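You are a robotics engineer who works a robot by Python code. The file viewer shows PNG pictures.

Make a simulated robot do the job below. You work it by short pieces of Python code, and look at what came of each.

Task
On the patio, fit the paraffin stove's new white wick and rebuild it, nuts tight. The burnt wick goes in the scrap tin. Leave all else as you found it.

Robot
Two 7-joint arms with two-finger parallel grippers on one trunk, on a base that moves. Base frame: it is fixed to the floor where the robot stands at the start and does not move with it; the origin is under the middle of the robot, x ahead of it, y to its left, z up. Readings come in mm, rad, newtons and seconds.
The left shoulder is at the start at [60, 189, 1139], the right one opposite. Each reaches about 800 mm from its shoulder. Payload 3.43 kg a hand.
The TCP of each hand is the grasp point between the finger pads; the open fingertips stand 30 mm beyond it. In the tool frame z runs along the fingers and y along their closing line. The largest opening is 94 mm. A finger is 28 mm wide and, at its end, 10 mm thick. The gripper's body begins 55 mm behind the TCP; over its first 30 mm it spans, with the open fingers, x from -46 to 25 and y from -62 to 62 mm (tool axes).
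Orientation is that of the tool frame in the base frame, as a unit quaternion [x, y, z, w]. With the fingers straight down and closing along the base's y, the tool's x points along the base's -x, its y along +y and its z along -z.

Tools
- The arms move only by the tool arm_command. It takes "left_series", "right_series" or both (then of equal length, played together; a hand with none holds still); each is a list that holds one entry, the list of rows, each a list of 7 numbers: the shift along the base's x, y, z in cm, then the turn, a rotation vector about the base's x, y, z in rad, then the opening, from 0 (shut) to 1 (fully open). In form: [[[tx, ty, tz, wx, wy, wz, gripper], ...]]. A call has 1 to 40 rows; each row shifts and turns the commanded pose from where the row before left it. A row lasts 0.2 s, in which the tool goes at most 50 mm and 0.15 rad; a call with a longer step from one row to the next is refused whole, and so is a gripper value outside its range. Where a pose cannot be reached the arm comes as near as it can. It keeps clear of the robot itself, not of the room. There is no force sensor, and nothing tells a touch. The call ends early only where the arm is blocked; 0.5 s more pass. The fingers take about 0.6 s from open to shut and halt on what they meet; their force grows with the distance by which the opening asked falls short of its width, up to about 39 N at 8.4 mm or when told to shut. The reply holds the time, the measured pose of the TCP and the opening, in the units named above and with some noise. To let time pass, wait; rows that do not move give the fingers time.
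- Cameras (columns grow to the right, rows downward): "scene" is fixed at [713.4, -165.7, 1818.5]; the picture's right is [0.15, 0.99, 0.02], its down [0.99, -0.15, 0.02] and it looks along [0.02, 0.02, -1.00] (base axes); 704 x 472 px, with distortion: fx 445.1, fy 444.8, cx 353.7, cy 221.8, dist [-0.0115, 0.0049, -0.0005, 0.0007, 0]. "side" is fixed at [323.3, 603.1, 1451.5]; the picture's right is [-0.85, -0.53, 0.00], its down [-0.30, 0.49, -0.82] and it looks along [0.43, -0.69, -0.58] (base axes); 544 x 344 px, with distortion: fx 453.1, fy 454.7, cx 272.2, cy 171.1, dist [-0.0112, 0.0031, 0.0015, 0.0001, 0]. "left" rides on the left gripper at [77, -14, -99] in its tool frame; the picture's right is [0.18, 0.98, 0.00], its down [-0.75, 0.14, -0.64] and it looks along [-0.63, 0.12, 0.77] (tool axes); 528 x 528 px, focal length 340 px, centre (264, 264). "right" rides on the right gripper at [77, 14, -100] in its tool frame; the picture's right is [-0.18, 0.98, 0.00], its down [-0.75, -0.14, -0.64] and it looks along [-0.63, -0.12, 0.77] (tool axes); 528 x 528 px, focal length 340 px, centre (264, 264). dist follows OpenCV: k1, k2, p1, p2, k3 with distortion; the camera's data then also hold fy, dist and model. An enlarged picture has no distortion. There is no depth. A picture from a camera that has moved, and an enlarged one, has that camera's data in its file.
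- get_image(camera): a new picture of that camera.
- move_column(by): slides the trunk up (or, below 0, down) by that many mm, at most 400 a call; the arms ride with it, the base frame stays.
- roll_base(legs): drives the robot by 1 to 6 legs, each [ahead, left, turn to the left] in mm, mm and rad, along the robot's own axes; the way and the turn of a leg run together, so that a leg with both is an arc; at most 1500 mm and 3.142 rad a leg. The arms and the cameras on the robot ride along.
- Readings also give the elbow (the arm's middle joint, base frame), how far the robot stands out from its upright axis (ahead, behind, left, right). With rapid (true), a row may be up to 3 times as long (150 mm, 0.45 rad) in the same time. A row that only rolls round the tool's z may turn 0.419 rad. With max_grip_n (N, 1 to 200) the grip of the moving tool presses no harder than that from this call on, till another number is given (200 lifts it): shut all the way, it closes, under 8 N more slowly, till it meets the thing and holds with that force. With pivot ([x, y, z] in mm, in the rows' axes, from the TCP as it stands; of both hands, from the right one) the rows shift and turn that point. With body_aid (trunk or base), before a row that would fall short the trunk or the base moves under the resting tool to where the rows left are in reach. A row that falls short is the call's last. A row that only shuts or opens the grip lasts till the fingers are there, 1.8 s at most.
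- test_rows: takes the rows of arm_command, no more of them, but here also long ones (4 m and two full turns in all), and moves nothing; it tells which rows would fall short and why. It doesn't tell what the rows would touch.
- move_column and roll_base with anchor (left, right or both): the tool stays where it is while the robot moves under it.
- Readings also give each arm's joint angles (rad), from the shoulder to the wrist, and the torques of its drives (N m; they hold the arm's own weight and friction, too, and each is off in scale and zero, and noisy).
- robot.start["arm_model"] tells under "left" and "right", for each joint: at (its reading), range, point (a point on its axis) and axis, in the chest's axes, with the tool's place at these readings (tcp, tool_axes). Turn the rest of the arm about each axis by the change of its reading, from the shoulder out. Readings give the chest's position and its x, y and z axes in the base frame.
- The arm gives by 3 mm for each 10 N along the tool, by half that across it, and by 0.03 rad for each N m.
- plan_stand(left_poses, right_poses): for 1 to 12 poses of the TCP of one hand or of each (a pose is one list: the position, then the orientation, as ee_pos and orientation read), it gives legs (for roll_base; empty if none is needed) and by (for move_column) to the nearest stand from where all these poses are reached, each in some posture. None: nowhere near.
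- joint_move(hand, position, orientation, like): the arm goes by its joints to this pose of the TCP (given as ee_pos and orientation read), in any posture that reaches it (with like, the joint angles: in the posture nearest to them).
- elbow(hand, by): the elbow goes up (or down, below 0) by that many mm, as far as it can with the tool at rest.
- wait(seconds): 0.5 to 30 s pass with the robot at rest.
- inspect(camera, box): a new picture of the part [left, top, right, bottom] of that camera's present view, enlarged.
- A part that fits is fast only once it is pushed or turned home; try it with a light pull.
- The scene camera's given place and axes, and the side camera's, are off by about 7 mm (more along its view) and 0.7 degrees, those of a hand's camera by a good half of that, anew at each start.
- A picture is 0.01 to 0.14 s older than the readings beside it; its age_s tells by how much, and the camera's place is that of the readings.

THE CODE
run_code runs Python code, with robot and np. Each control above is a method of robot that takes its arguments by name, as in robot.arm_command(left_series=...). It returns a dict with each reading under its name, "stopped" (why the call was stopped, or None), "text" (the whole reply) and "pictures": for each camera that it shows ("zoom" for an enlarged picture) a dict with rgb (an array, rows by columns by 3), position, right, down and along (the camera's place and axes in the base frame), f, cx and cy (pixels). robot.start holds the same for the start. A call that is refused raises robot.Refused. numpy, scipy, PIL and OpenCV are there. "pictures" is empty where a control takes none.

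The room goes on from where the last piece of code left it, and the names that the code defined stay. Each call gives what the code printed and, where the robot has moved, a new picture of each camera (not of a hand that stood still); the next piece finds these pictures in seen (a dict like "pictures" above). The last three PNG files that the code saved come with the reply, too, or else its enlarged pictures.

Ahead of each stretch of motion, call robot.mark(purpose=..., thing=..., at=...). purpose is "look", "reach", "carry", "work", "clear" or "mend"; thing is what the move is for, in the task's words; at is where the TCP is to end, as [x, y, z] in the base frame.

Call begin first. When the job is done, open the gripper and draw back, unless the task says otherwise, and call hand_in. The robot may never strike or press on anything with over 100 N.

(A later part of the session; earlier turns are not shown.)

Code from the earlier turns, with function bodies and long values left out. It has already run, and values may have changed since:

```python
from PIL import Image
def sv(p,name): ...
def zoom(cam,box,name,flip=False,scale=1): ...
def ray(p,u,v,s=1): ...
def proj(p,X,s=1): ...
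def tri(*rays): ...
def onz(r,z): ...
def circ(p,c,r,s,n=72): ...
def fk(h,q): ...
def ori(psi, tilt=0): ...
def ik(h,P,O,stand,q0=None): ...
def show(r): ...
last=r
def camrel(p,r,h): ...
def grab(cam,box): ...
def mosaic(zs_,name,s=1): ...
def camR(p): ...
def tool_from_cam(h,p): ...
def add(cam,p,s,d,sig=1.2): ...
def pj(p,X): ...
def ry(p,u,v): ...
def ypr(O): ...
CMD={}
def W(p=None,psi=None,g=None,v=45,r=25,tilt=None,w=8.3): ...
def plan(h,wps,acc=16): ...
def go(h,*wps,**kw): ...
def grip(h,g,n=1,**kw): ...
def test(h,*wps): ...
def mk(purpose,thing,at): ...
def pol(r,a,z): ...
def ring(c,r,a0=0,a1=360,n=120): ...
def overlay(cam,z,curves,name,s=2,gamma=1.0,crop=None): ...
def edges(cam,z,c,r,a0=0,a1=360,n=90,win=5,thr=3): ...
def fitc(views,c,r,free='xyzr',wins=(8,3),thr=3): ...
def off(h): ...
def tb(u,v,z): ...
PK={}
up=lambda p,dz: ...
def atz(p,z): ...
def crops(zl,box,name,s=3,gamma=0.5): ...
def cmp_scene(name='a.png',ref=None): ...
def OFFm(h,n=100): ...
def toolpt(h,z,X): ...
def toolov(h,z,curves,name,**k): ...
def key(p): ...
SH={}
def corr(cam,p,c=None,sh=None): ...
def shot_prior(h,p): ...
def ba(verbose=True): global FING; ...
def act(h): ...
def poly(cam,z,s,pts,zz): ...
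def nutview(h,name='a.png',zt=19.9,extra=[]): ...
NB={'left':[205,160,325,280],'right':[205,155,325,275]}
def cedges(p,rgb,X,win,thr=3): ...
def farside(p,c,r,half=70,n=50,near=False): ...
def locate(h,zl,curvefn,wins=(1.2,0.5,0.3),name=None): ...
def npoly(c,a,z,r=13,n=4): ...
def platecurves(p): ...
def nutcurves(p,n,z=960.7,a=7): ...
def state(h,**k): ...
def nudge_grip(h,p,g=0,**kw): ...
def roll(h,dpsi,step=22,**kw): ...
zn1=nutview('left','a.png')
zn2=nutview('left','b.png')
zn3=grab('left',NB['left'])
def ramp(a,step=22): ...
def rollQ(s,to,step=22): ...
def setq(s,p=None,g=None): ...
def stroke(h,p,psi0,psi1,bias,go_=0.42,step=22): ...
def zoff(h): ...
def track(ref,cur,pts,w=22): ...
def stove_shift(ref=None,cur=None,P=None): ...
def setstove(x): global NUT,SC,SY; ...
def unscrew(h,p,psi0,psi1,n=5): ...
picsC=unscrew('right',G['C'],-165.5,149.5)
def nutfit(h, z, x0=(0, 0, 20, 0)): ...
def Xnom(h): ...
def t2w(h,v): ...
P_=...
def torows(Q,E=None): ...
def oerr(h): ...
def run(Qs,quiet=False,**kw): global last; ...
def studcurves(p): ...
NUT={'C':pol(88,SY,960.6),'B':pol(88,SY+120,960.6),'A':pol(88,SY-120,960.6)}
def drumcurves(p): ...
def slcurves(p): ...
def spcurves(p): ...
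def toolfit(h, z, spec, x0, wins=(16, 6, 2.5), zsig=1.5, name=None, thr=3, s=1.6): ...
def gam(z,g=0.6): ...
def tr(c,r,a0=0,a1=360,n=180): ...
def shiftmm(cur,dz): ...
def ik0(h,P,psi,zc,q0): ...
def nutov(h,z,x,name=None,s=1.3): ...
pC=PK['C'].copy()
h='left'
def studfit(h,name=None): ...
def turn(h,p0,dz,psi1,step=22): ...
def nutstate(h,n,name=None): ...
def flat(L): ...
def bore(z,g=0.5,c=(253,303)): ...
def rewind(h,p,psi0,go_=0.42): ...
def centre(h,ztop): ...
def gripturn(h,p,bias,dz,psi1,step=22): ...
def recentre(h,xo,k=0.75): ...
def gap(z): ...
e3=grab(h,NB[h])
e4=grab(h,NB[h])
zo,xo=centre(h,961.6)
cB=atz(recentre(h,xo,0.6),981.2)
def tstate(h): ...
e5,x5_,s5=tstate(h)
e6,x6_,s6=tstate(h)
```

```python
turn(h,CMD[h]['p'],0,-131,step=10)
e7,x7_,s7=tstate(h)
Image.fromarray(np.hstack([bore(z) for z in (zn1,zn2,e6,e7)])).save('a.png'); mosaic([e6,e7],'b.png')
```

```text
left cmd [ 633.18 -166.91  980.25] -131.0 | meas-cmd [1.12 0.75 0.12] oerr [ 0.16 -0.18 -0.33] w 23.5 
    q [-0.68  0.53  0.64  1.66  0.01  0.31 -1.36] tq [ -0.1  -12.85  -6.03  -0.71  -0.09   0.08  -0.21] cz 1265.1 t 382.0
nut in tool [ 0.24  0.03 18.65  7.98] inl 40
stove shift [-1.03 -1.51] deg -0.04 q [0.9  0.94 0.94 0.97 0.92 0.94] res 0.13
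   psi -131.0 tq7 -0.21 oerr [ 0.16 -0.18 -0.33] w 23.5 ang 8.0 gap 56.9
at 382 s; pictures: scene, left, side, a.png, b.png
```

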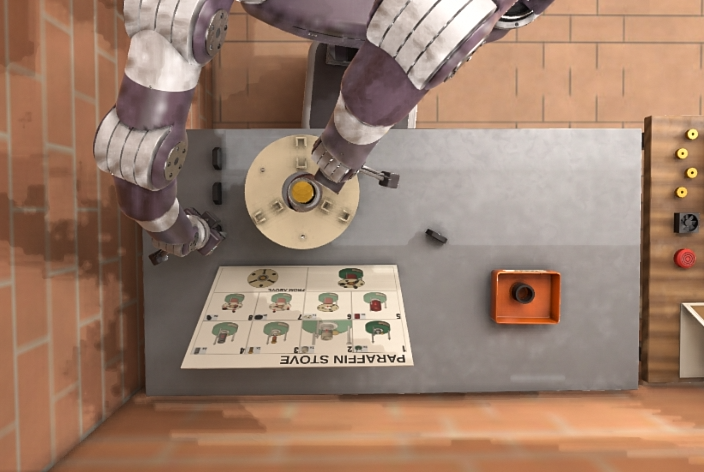

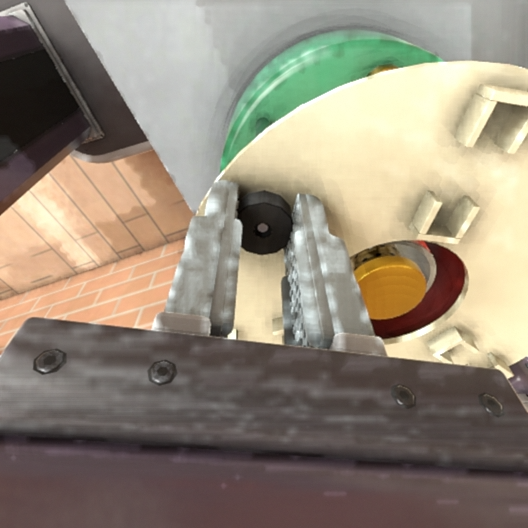

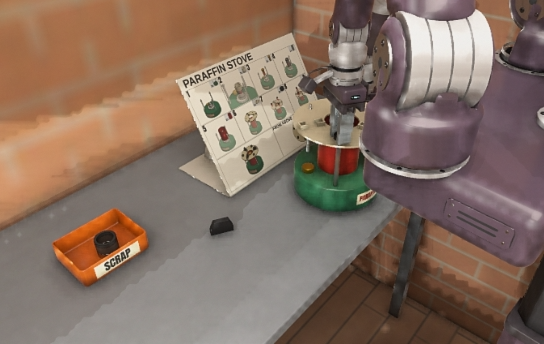

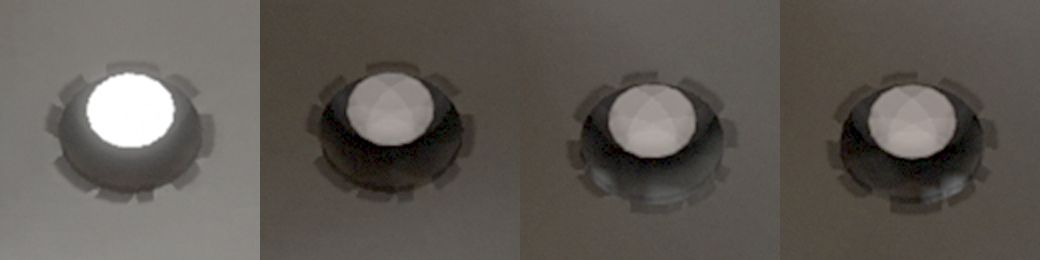

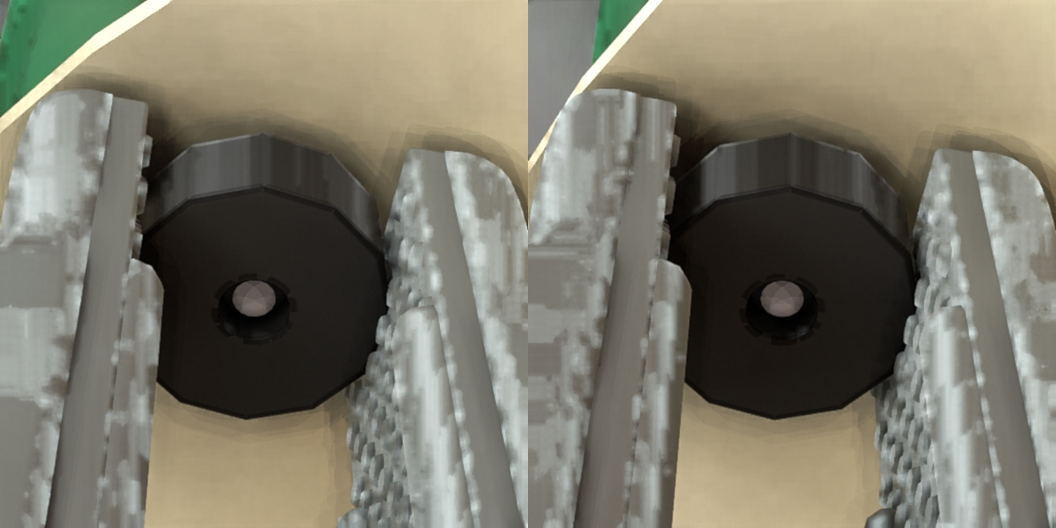

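```python
turn(h,CMD[h]['p'],0,-143,step=10)
e8,x8_,s8=tstate(h)
Image.fromarray(np.hstack([bore(z) for z in (zn1,zn2,e7,e8)])).save('a.png'); mosaic([e7,e8],'b.png')
```

```text
left cmd [ 633.18 -166.91  980.25] -143.0 | meas-cmd [ 1.71 -0.14 -0.02] oerr [ 0.08 -0.22 -0.82] w 23.5 
    q [-0.68  0.53  0.64  1.66  0.01  0.31 -1.56] tq [ -0.76 -12.04  -6.07  -1.2   -0.33   0.2   -0.33] cz 1265.1 t 382.9
nut in tool [-0.48  0.02 19.28  6.84] inl 36
stove shift [-1.02 -1.51] deg -0.04 q [0.9  0.95 0.94 0.97 0.92 0.94] res 0.13
   psi -143.0 tq7 -0.33 oerr [ 0.08 -0.22 -0.82] w 23.5 ang 6.8 gap 46.3
at 383 s; pictures: scene, left, side, a.png, b.png
```

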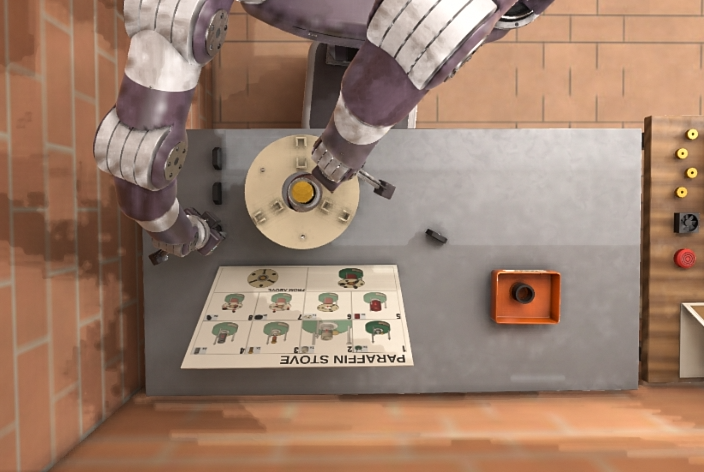

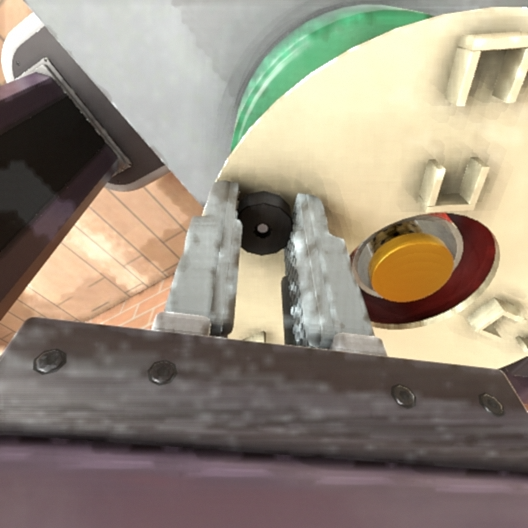

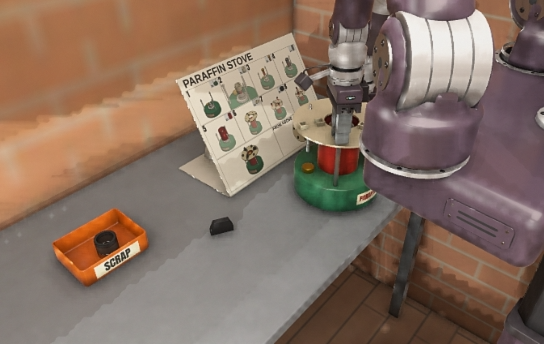

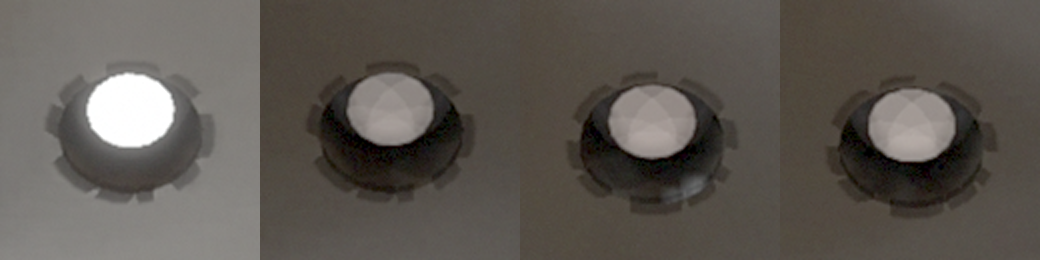

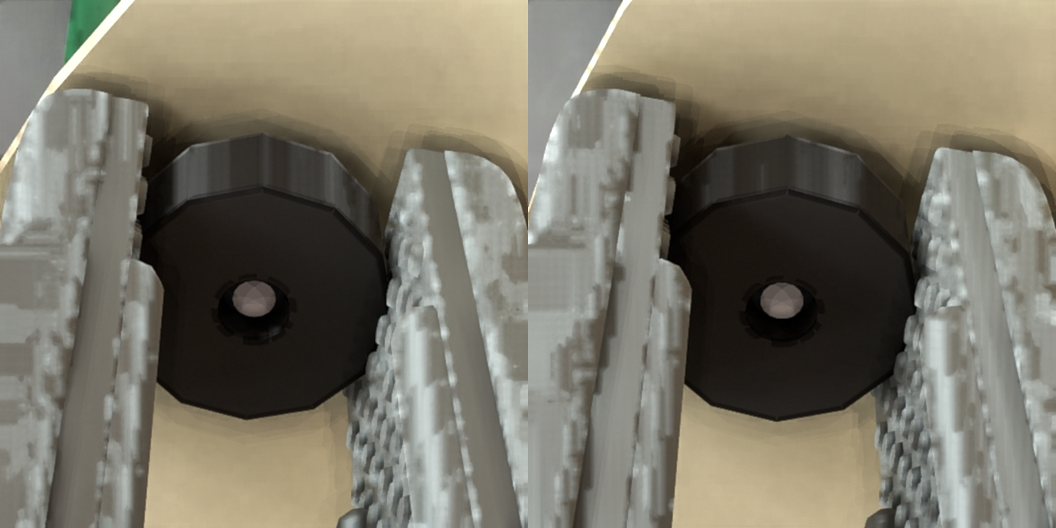

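```python
turn(h,CMD[h]['p'],0,-155,step=10)
e9,x9_,s9=tstate(h)
Image.fromarray(np.hstack([bore(z) for z in (zn1,zn2,e8,e9)])).save('a.png'); mosaic([e8,e9],'b.png')
```

```text
left cmd [ 633.18 -166.91  980.25] -155.0 | meas-cmd [1.62 0.93 0.13] oerr [-0.02 -0.16 -1.38] w 23.6 
    q [-0.68  0.53  0.64  1.66  0.01  0.31 -1.76] tq [ -0.31 -11.96  -6.04  -1.28  -0.65   0.43  -0.39] cz 1265.1 t 383.7
nut in tool [-0.35  0.05 18.83  5.57] inl 40
stove shift [-1.03 -1.5 ] deg -0.04 q [0.9  0.94 0.94 0.97 0.93 0.94] res 0.12
   psi -155.0 tq7 -0.39 oerr [-0.02 -0.16 -1.38] w 23.6 ang 5.6 gap 46.1
at 384 s; pictures: scene, left, side, a.png, b.png
```

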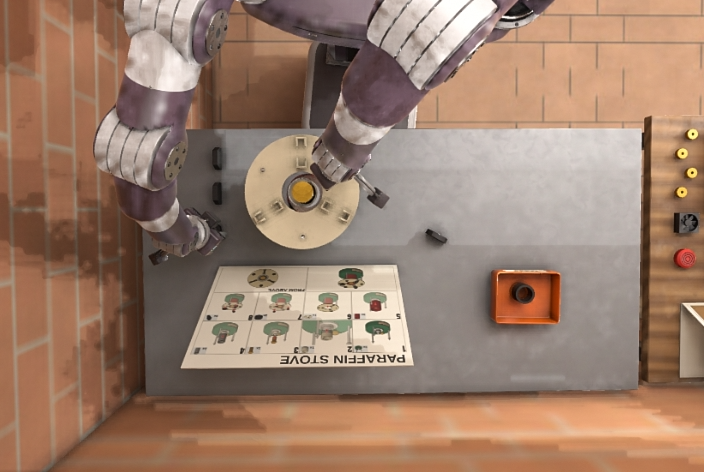

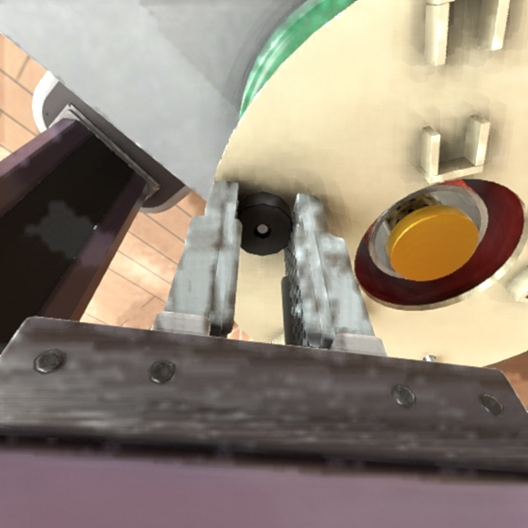

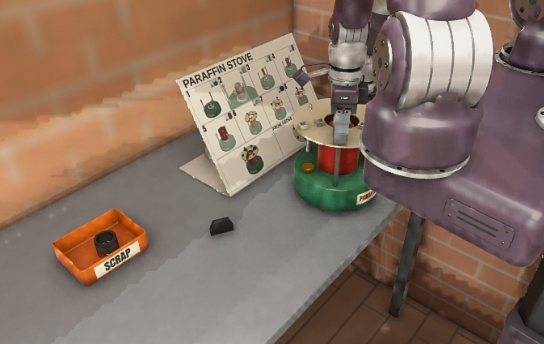

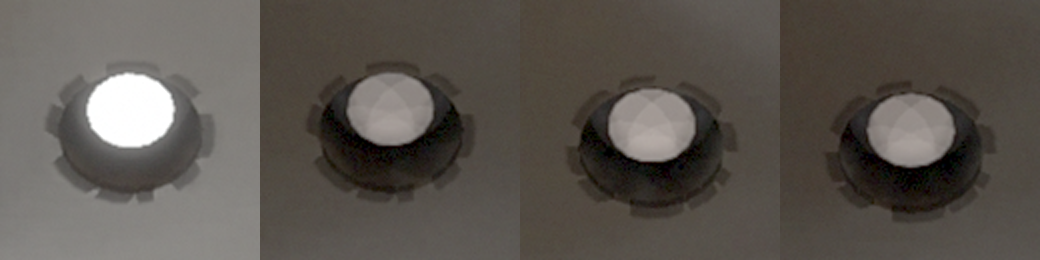

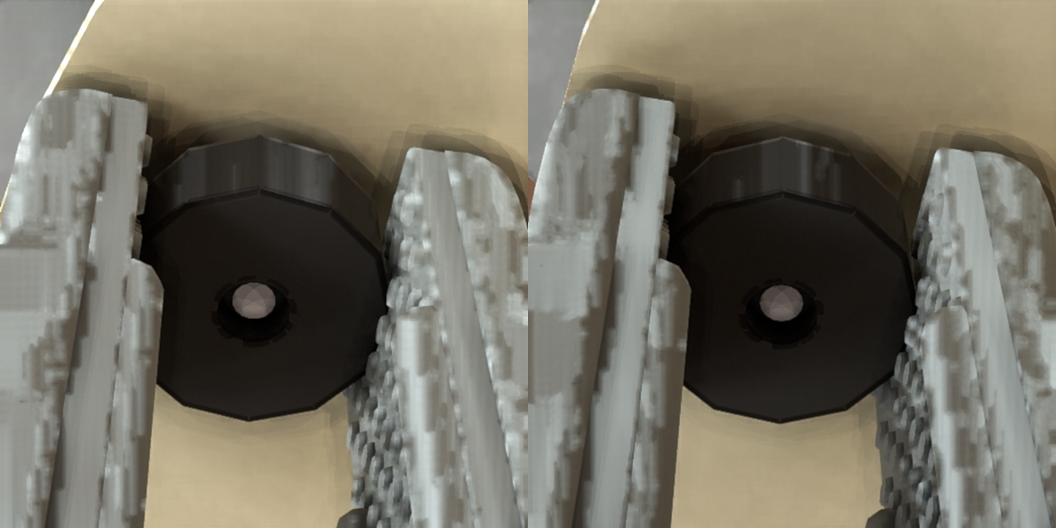

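```python
turn(h,CMD[h]['p'],0,-165,step=10)
e10,x10_,s10=tstate(h)
Image.fromarray(np.hstack([bore(z) for z in (zn1,zn2,e9,e10)])).save('a.png'); mosaic([e9,e10],'b.png')
```

```text
left cmd [ 633.18 -166.91  980.25] -165.0 | meas-cmd [2.68 0.17 0.55] oerr [ 0.07 -0.21 -0.97] w 24.1 
    q [-0.68  0.53  0.64  1.66  0.01  0.31 -1.95] tq [ -0.56 -11.47  -6.19  -0.57  -0.36   0.33  -0.47] cz 1265.1 t 384.5
nut in tool [-0.59  0.04 18.64 30.56] inl 43
stove shift [-1.02 -1.5 ] deg -0.04 q [0.91 0.94 0.94 0.97 0.92 0.93] res 0.12
   psi -165.0 tq7 -0.47 oerr [ 0.07 -0.21 -0.97] w 24.1 ang 0.6 gap 45.8
at 384 s; pictures: scene, left, side, a.png, b.png
```

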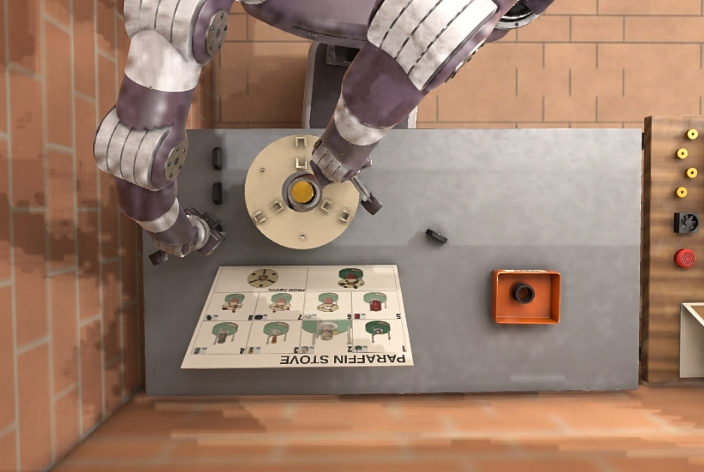

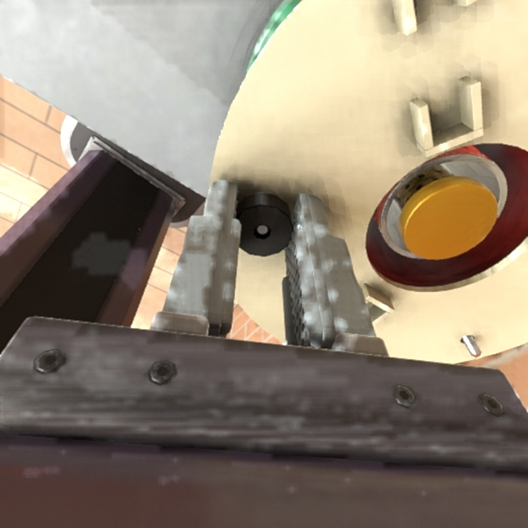

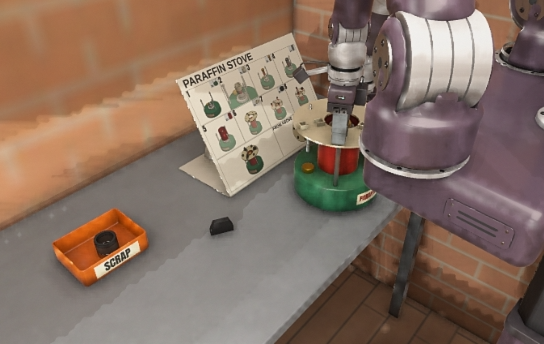

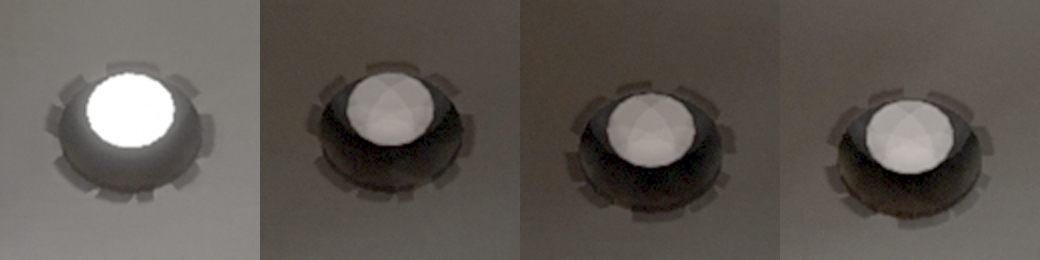

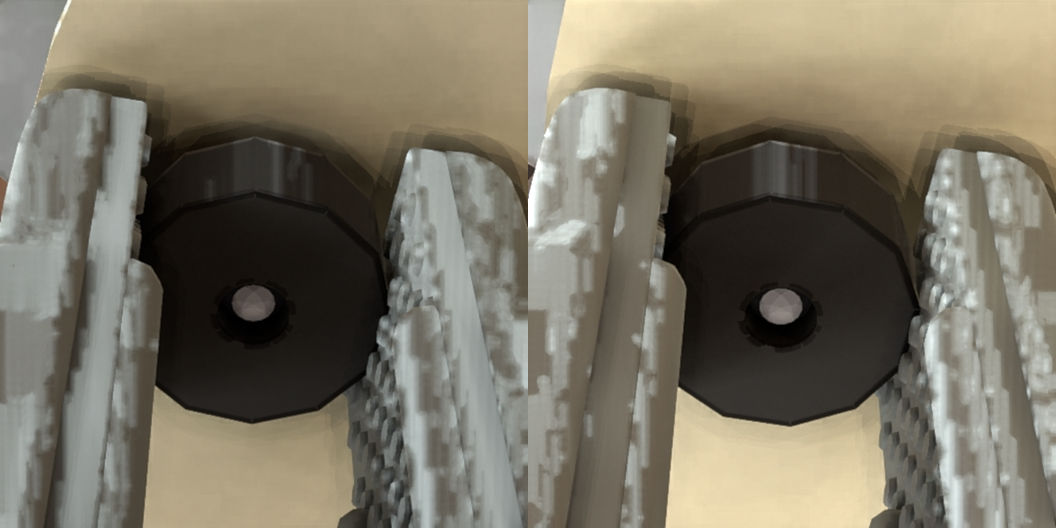

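```python
mk('clear','nut',atz(PK['r3'],910))
pl=CMD['left']['p'].copy()
grip('left',0.40,quiet=True)
wpL=[W(atz(pl,1020),v=25,r=20),W(atz(PK['r3'],1000),psi=-128.2,r=50),W(atz(PK['r3'],910),v=35)]
print(test('left',*wpL))
d=t2w('right',[0.6,0.2,0]); pC2=atz(pC+np.r_[d[:2],0],794.9)
QL=plan('left',wpL); QR=plan('right',[W(atz(pC2,808),v=6,r=2),W(pC2,v=8)])
QR=np.vstack([np.repeat(QR[:1],len(QL)-len(QR),0),QR])
mk('reach','nut',pC2)
run({'left':QL,'right':QR})
h='right'
zc_=grab(h,NB[h]); xC=nutfit(h,zc_)
zsd3=grab('side',[315,105,365,155]); mosaic([zsd3],'b.png',s=1.5); mosaic([zc_],'a.png')
x=stove_shift(P=P_); setstove(x); print(NUT)
```

```text
every row is in reach
left cmd [810.64  34.14 910.  ] -128.2 | meas-cmd [ 1.98 -0.01 -1.16] oerr [0.09 0.1  0.15] w 37.6 
    q [ 0.03  0.83  0.6   1.39 -0.01  0.32 -2.02] tq [ -0.14 -15.01  -7.87  -2.11   0.07   0.04   0.09] cz 1265.1 t 388.5
right cmd [ 712.5  -477.47  794.9 ] 127.0 | meas-cmd [-0.67 -1.98 -1.8 ] oerr [-0.15  0.18  0.03] w 41.7 
    q [ 0.3   1.44  0.22  1.1  -0.01  0.38 -2.75] tq [  0.21 -14.92  -8.05  -2.73  -0.05   0.01   0.06] cz 1265.1 t 388.5
nut in tool [ 0.63 -0.49 19.59  7.  ] inl 49
stove shift [-1.06 -1.48] deg -0.05 q [0.92 0.94 0.9  0.95 0.93 0.95] res 0.09
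{'C': array([ 754.44, -260.58,  961.1 ]), 'B': array([ 634.32, -166.74,  961.1 ]), 'A': array([ 613.12, -317.68,  961.1 ])}
at 389 s; pictures: scene, right, left, side, b.png, a.png
```

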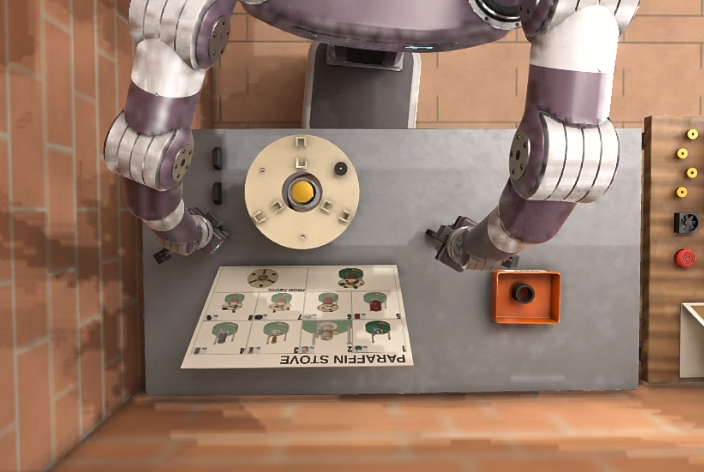

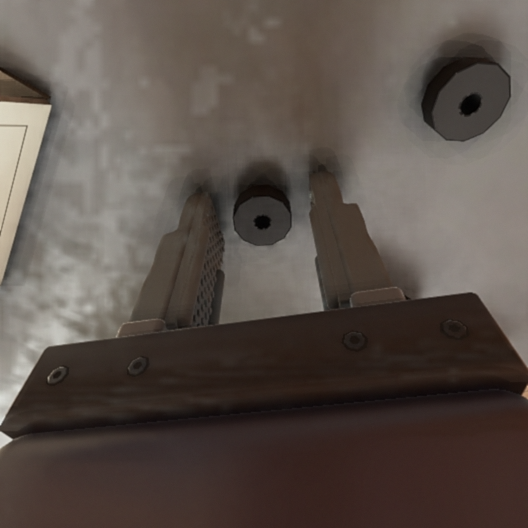

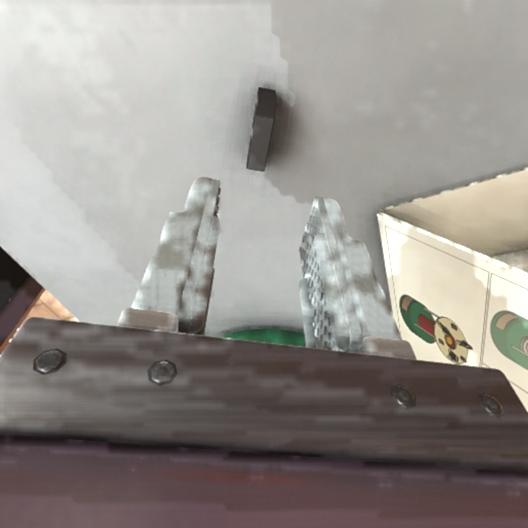

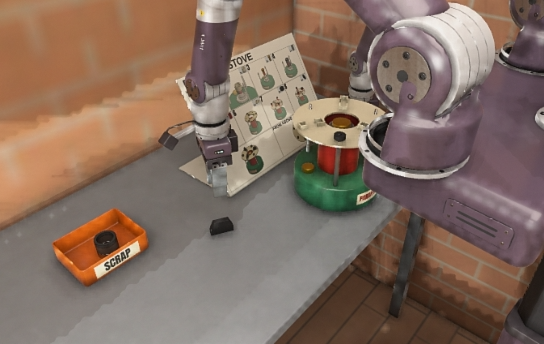

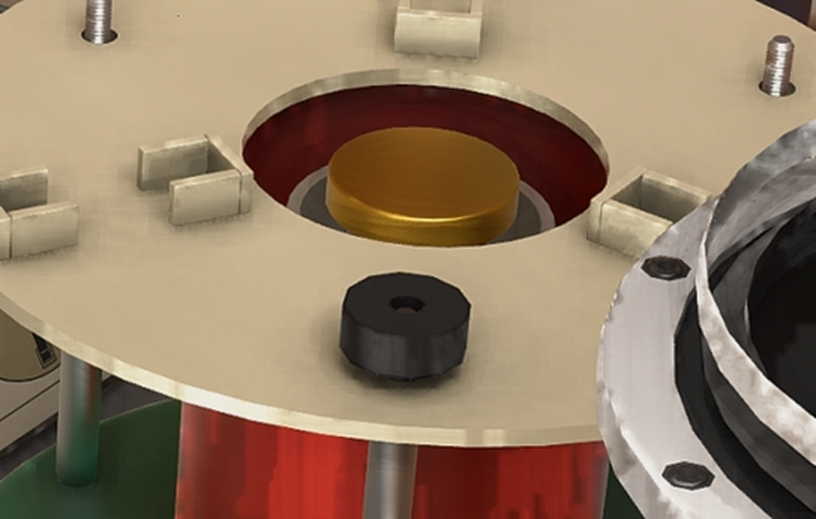

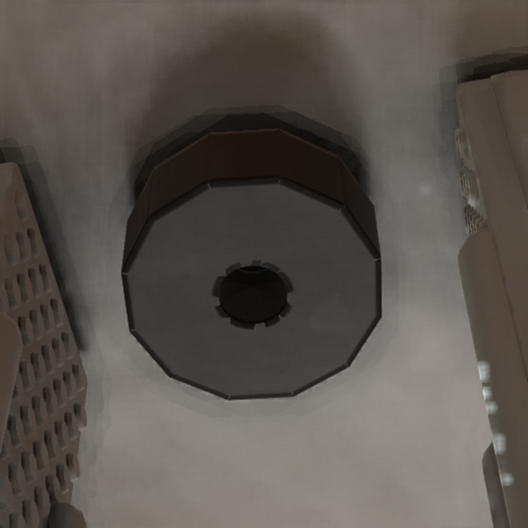

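```python
d=t2w(h,[0.6,-0.45,0]); pC3=pC2+np.r_[d[:2],0]
nudge_grip(h,pC3)
xC=nutfit(h,grab(h,NB[h]))
sC=np.r_[NUT['C'][:2],0]-[0.2,-2.0,0]
wp=[W(atz(pC3,880),v=30,r=30),W(atz(pC3*0.75+sC*0.25,1022),psi=140,r=50),W(atz(sC,1022),psi=149.5,r=10),W(atz(sC,1012),v=8)]
t=test(h,*wp); print(t)
assert last['right_gripper_width']>22 and 'every row' in t
mk('carry','nut',atz(sC,986))
go(h,*wp)
zc1=grab(h,[205,120,325,240]); xC=nutfit(h,grab(h,NB[h]))
tt=studfit(h,'b.png'); tb_=tt(atz(NUT['C'],947.2)); tp_=tt(atz(NUT['C'],959)); print(tb_,tp_)
P,O=tool_from_cam(h,zc1)
pc=corr(h,zc1,sh=np.zeros(6)); SH_save=SH.pop(key(zc1),None)
ov=overlay(h,zc1,[P+ring(tb_,4,0,360,24)@O.T,P+ring(tp_,2.5,0,360,24)@O.T],'a.png',s=1.6,gamma=0.7)
```

```text
right cmd [ 713.22 -477.68  794.9 ] 127.0 | meas-cmd [ 0.18 -0.8  -2.13] oerr [-0.3   0.01  0.03] w 23.1 
    q [ 0.29  1.45  0.21  1.09 -0.01  0.39 -2.75] tq [ -0.08 -14.87  -8.24  -2.87   0.     0.14   0.02] cz 1265.0 t 389.5
nut in tool [ 0.03  0.05 18.97  7.66] inl 41
every row is in reach
right cmd [ 754.24 -258.58 1012.  ] 149.5 | meas-cmd [ 0.04 -1.74 -1.12] oerr [-0.03  0.23 -0.03] w 23.1 
    q [-0.22  0.68  0.42  1.52 -0.    0.52 -2.63] tq [  0.12 -13.29  -8.48  -3.17  -0.02  -0.06   0.03] cz 1266.7 t 392.5
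nut in tool [-0.37  0.   19.56  7.7 ] inl 43
shot [-0.5  -0.03 -0.38  0.12  1.44 -0.18] n 64 med mm 0.09 tcp [ 754.07 -259.39 1010.58]
[ 0.66  0.8  63.38] [ 0.71  0.81 51.58]
at 393 s; pictures: scene, right, side, b.png, a.png
```

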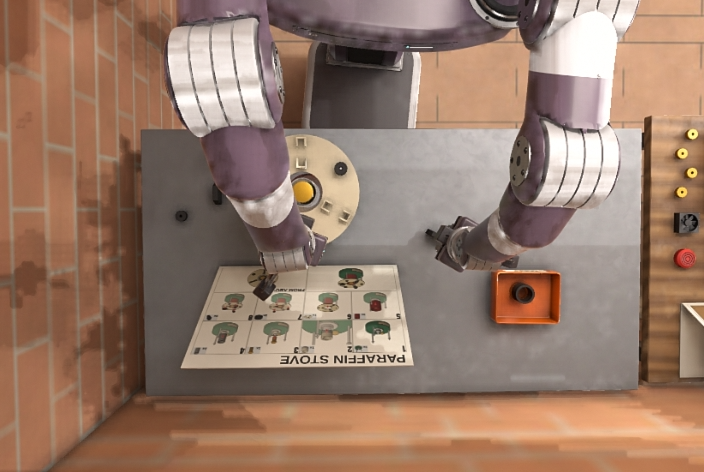

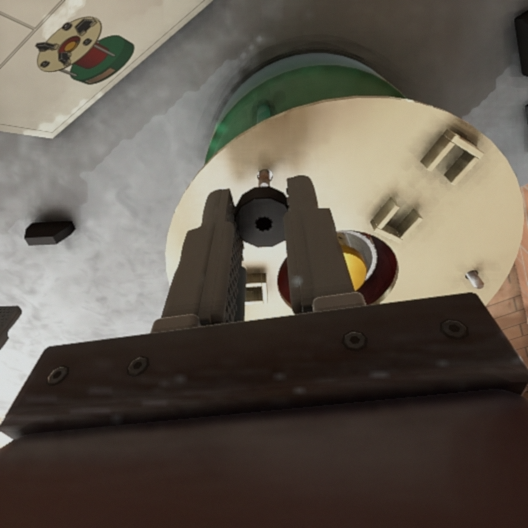

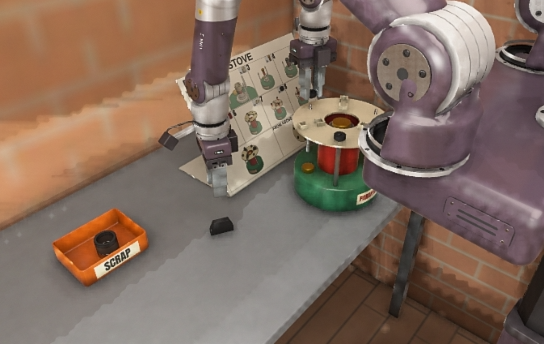

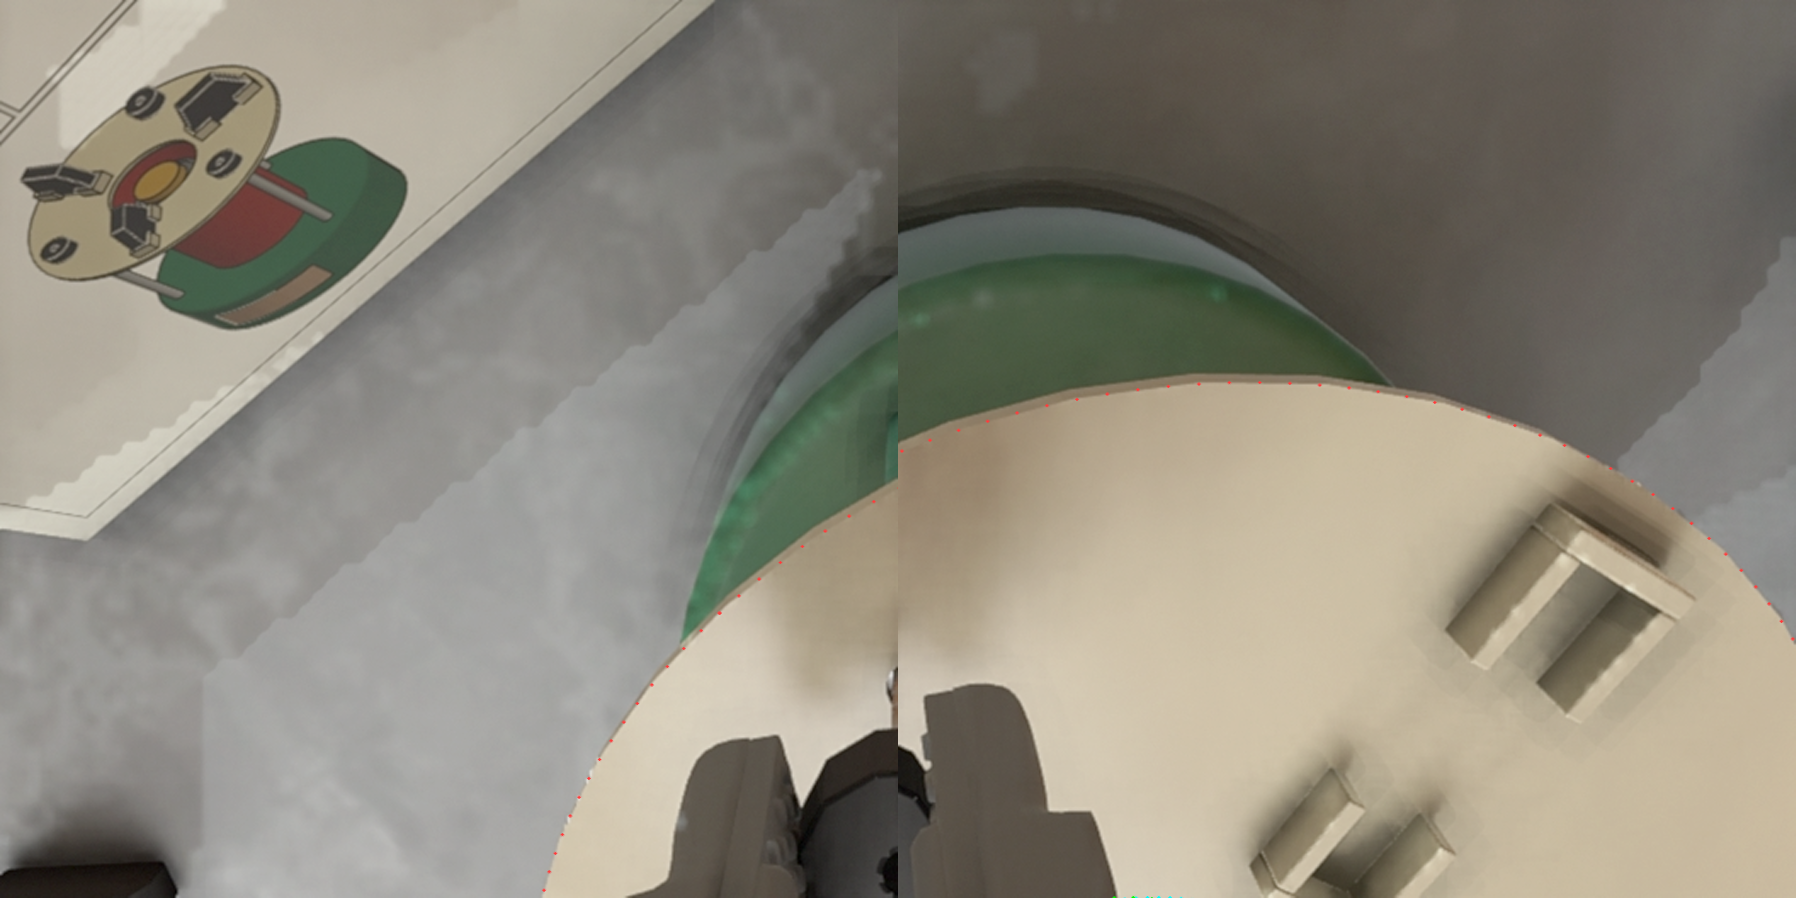

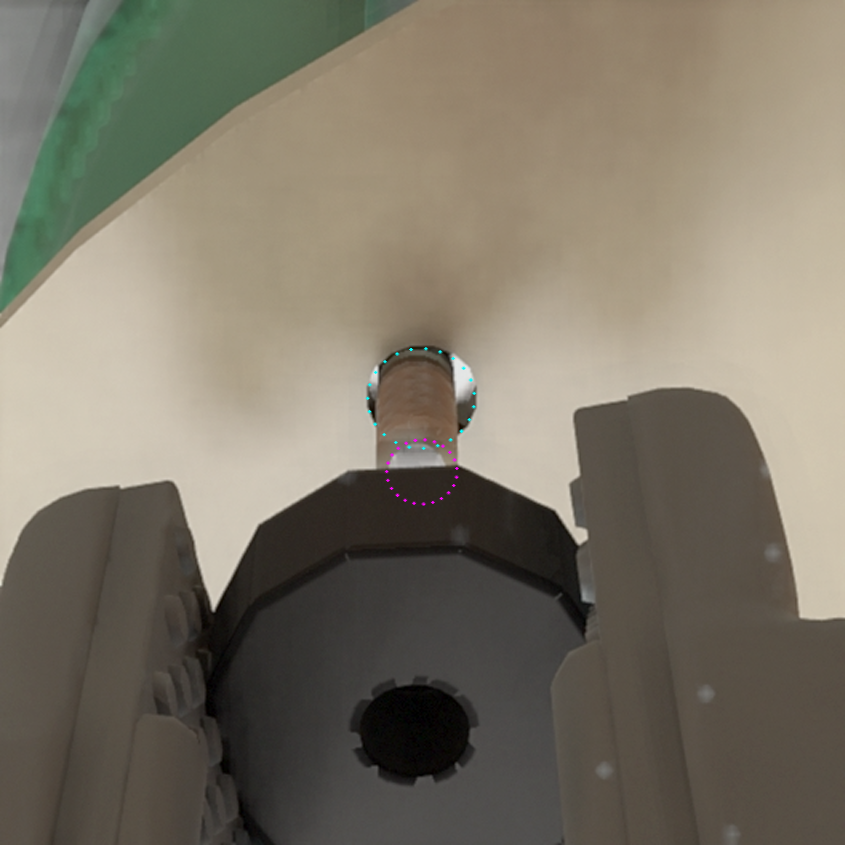

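```python
d=t2w(h,[0.9,0.5,0]); sC2=sC+np.r_[d[:2],0]
go(h,W(atz(sC2,997),v=7,r=1),W(atz(sC2,983.5),v=3))
c0=grab(h,NB[h]); xC=nutfit(h,c0)
LC=flat(picsC)
cc=(256,298)
Image.fromarray(np.hstack([bore(z,c=cc) for z in LC+[c0]])).save('a.png')
zsd=grab('side',[290,80,340,130]); mosaic([zsd],'b.png',s=1.5)
```

```text
right cmd [ 754.76 -259.46  983.5 ] 149.5 | meas-cmd [ 0.21 -2.14  0.93] oerr [ 0.01  0.33 -0.06] w 23.1 
    q [-0.21  0.74  0.43  1.48 -0.01  0.48 -2.64] tq [ -0.11 -10.17  -6.56  -2.02   0.09  -0.07   0.1 ] cz 1267.8 t 394.2
nut in tool [-0.05  0.09 19.13  7.75] inl 41
at 394 s; pictures: scene, right, side, a.png, b.png
```

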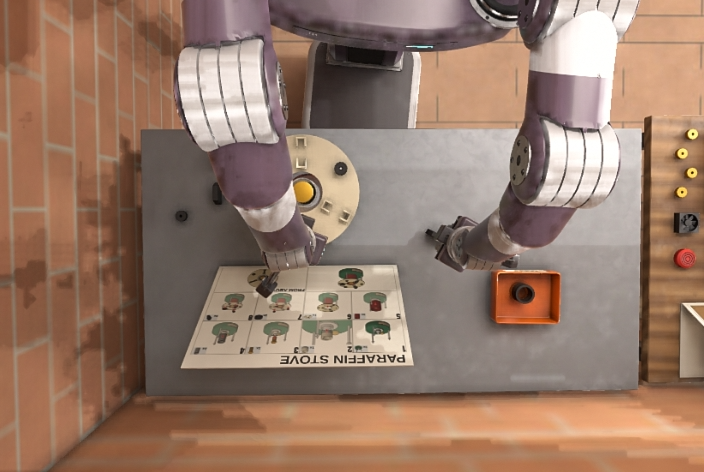

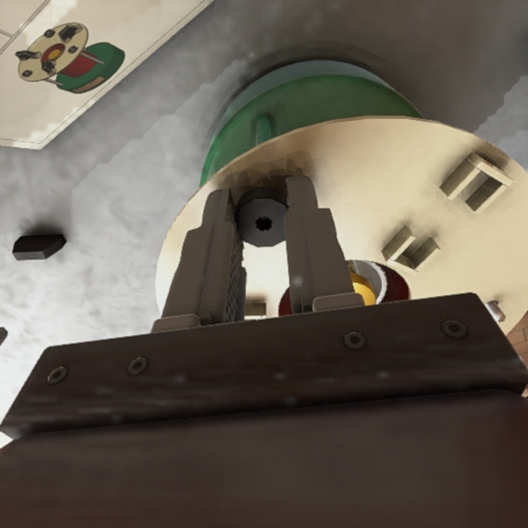

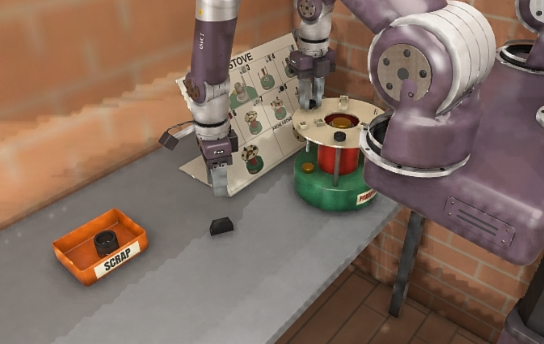

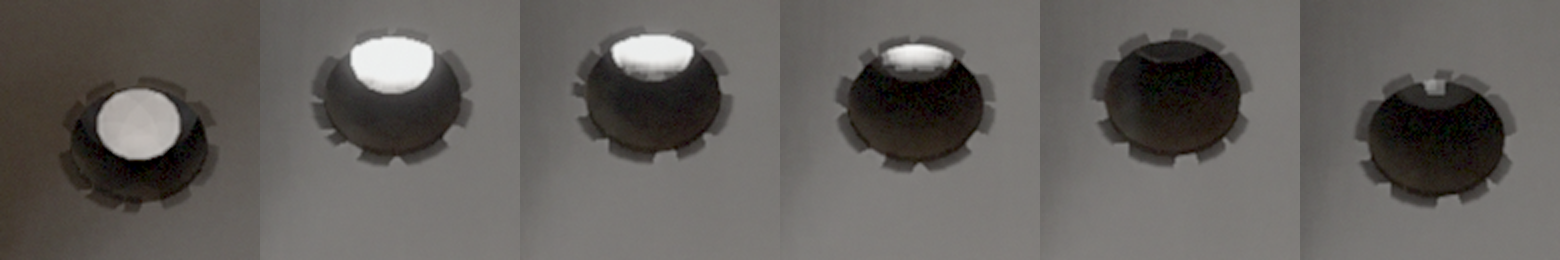

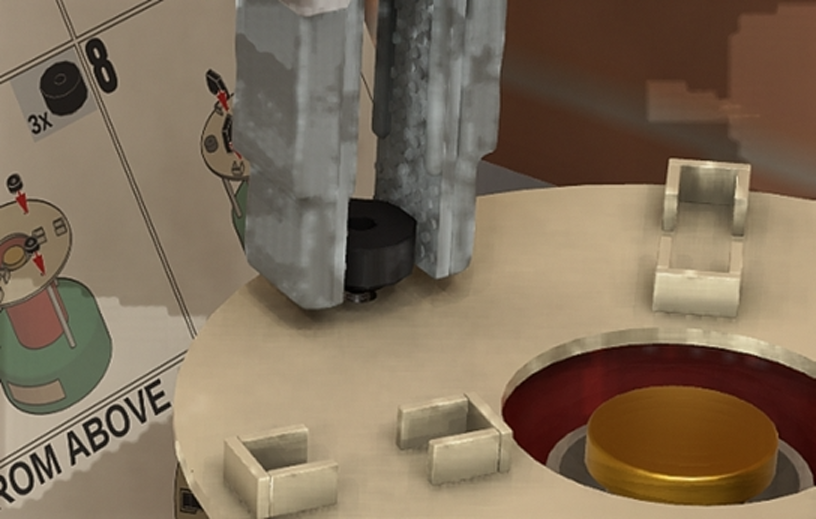

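```python
mk('work','nut',atz(sC2,981))
turn(h,CMD[h]['p'],-0.9,-165.5)
c1=grab(h,NB[h]); xC=nutfit(h,c1)
Image.fromarray(np.hstack([bore(z,c=cc) for z in [LC[0],c0,c1]])).save('a.png')
x=stove_shift(P=P_)
```

```text
right cmd [ 754.76 -259.46  982.6 ] -165.5 | meas-cmd [-0.08 -2.29  0.52] oerr [-0.    0.13 -0.08] w 23.1 
    q [-0.21  0.73  0.47  1.45  0.    0.49  2.85] tq [ -0.28 -10.73  -7.14  -2.86   0.04  -0.35   0.07] cz 1267.7 t 398.1
nut in tool [-0.05  0.08 19.12  7.56] inl 44
stove shift [-1.01 -1.44] deg 0.0 q [0.91 0.94 0.89 0.95 0.   0.44] res 0.1
at 398 s; pictures: scene, right, side, a.png
```

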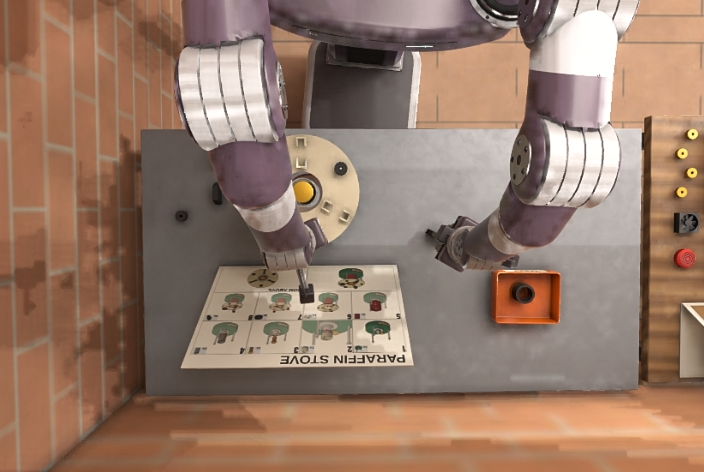

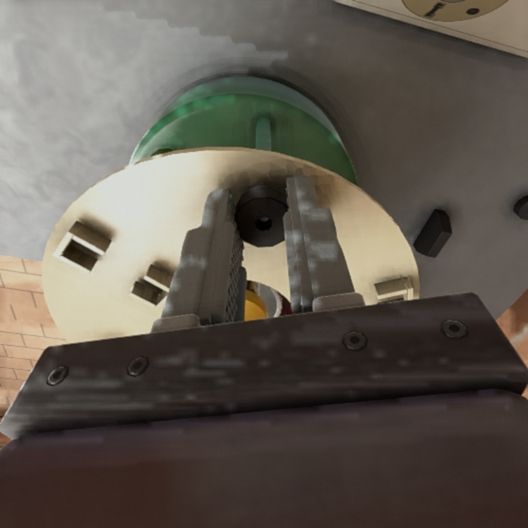

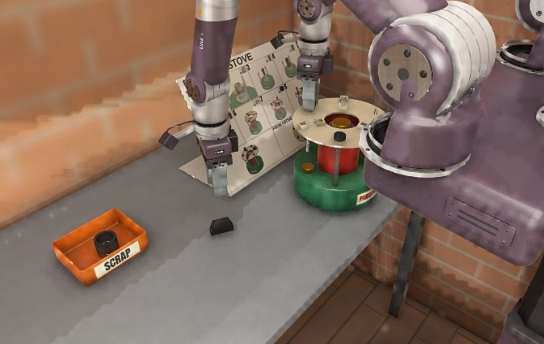

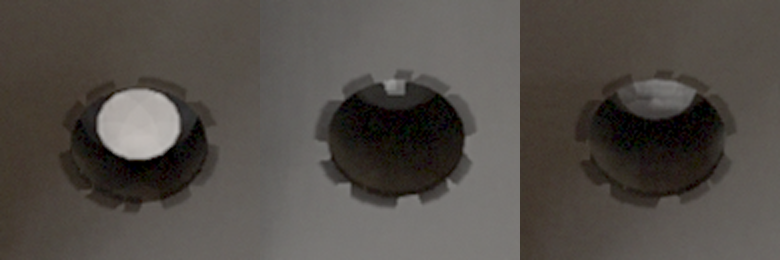

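```python
cC=CMD[h]['p'].copy(); ztop=964.0; Cs=[c1]
for k in range(2):
    cC=atz(cC,ztop+19.7+1.3)
    rewind(h,cC,149.5)
    zo,xo=centre(h,ztop)
    assert np.hypot(*xo[:2])<2.2
    cC=recentre(h,xo,0.7)
    gripturn(h,cC,-0.8,-0.9,-165.5)
    Cs.append(grab(h,NB[h])); ztop-=0.875
Image.fromarray(np.hstack([bore(z,c=cc) for z in [LC[0],LC[1]]+Cs])).save('a.png')
x=stove_shift(P=P_)
```

```text
right cmd [ 754.76 -259.46  985.  ] 149.5 | meas-cmd [-0.62 -1.31 -1.85] oerr [-0.23  0.19 -0.15] w 39.2 
    q [-0.22  0.72  0.49  1.44 -0.01  0.49 -2.63] tq [  0.06 -13.21  -8.66  -2.81  -0.12  -0.02   0.03] cz 1267.3 t 402.3
nut in tool [ 0.59  0.41 18.46 22.33] inl 46
  z by arm 19.15 -> xy 0.37 0.41 ang -7.7
right cmd [ 754.83 -259.84  983.3 ] -165.5 | meas-cmd [-0.03 -2.26 -1.64] oerr [-0.17  0.15  0.11] w 23.0 
    q [-0.21  0.71  0.51  1.43 -0.    0.49  2.86] tq [ -0.25 -10.89  -7.68  -3.08  -0.05  -0.13   0.08] cz 1267.4 t 407.2
right cmd [ 754.83 -259.84  984.12] 149.5 | meas-cmd [-0.14 -2.46 -2.56] oerr [-0.18  0.15 -0.13] w 38.8 
    q [-0.21  0.73  0.5   1.42 -0.01  0.48 -2.63] tq [ -0.3  -13.4   -8.12  -2.84   0.06  -0.02   0.08] cz 1271.7 t 411.5
nut in tool [ 0.03 -0.08 17.08  7.32] inl 46
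  z by arm 18.44 -> xy -0.41 -0.08 ang 7.3
right cmd [ 754.62 -259.64  982.42] -165.5 | meas-cmd [-0.23 -2.65 -1.82] oerr [-0.11  0.13  0.16] w 23.3 
    q [-0.21  0.73  0.52  1.42 -0.    0.48  2.86] tq [  0.25 -11.67  -7.39  -2.55  -0.01  -0.07   0.03] cz 1271.7 t 415.9
stove shift [-0.89 -1.77] deg -0.17 q [0.93 0.96 0.9  0.93 0.   0.  ] res 0.08
at 416 s; pictures: scene, right, side, a.png
```

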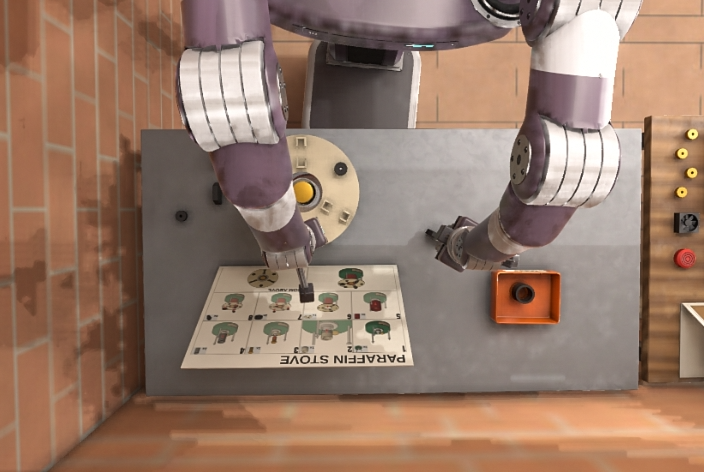

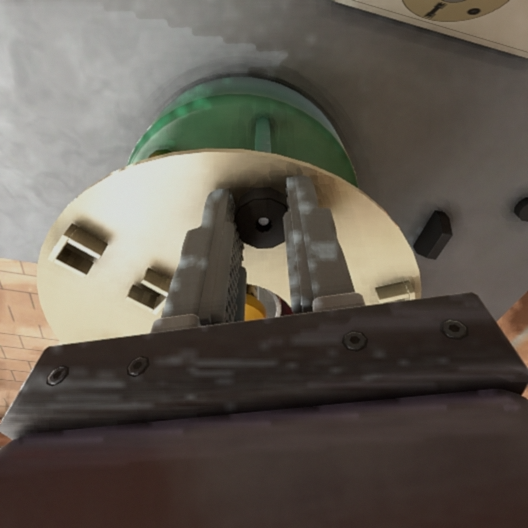

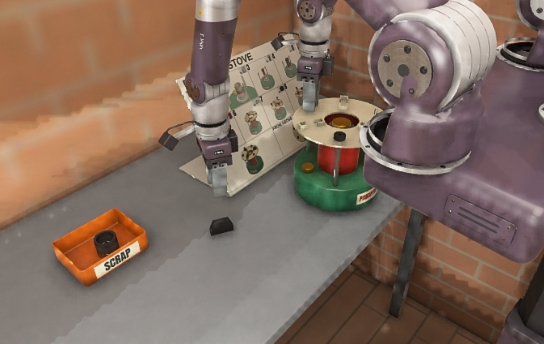

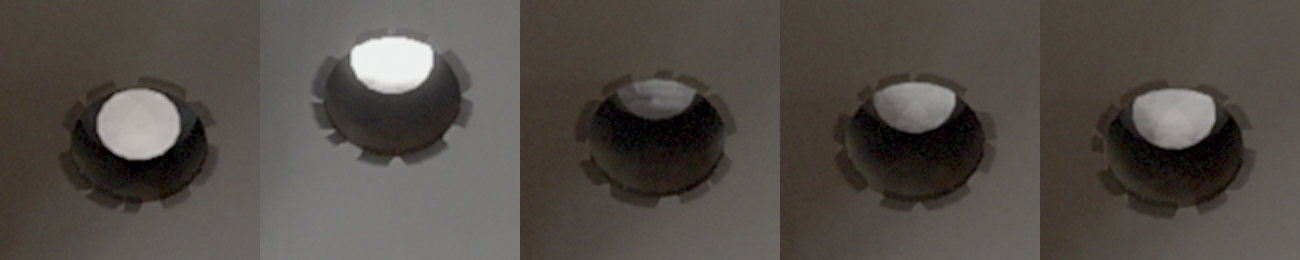

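```python
cC=atz(cC,984.8)
rewind(h,cC,149.5)
zo,xo=centre(h,ztop)
assert np.hypot(*xo[:2])<2.2
cC=recentre(h,xo,0.7)
gripturn(h,cC,-0.8,-0.9,-165.5)
c4,xc4,sc4=tstate(h); Cs.append(c4)
Image.fromarray(np.hstack([bore(z,c=cc) for z in [LC[0]]+Cs])).save('a.png')
```

```text
right cmd [ 754.62 -259.64  984.8 ] 149.5 | meas-cmd [-0.19 -2.07 -2.81] oerr [-0.25 -0.01 -0.33] w 39.1 
    q [-0.21  0.72  0.53  1.41 -0.01  0.49 -2.64] tq [  0.16 -12.67  -8.88  -3.45   0.06   0.03   0.03] cz 1271.7 t 420.1
nut in tool [ 1.09 -0.83 18.54 22.51] inl 49
  z by arm 19.74 -> xy 0.7 -0.83 ang -7.5
right cmd [ 755.33 -259.39  983.1 ] -165.5 | meas-cmd [-0.52 -2.59 -2.22] oerr [-0.09  0.21  0.23] w 22.9 
    q [-0.21  0.71  0.54  1.4  -0.    0.49  2.86] tq [ -1.21 -11.88  -8.02  -3.22   0.36  -0.16   0.06] cz 1271.7 t 424.4
nut in tool [ 0.41  0.08 18.86 22.6 ] inl 44
stove shift [-0.79 -1.8 ] deg -0.23 q [0.93 0.97 0.89 0.95 0.   0.  ] res 0.1
   psi -165.5 tq7 0.06 oerr [-0.09  0.21  0.23] w 22.9 ang -7.4 gap 50.2
at 424 s; pictures: scene, side, a.png
```

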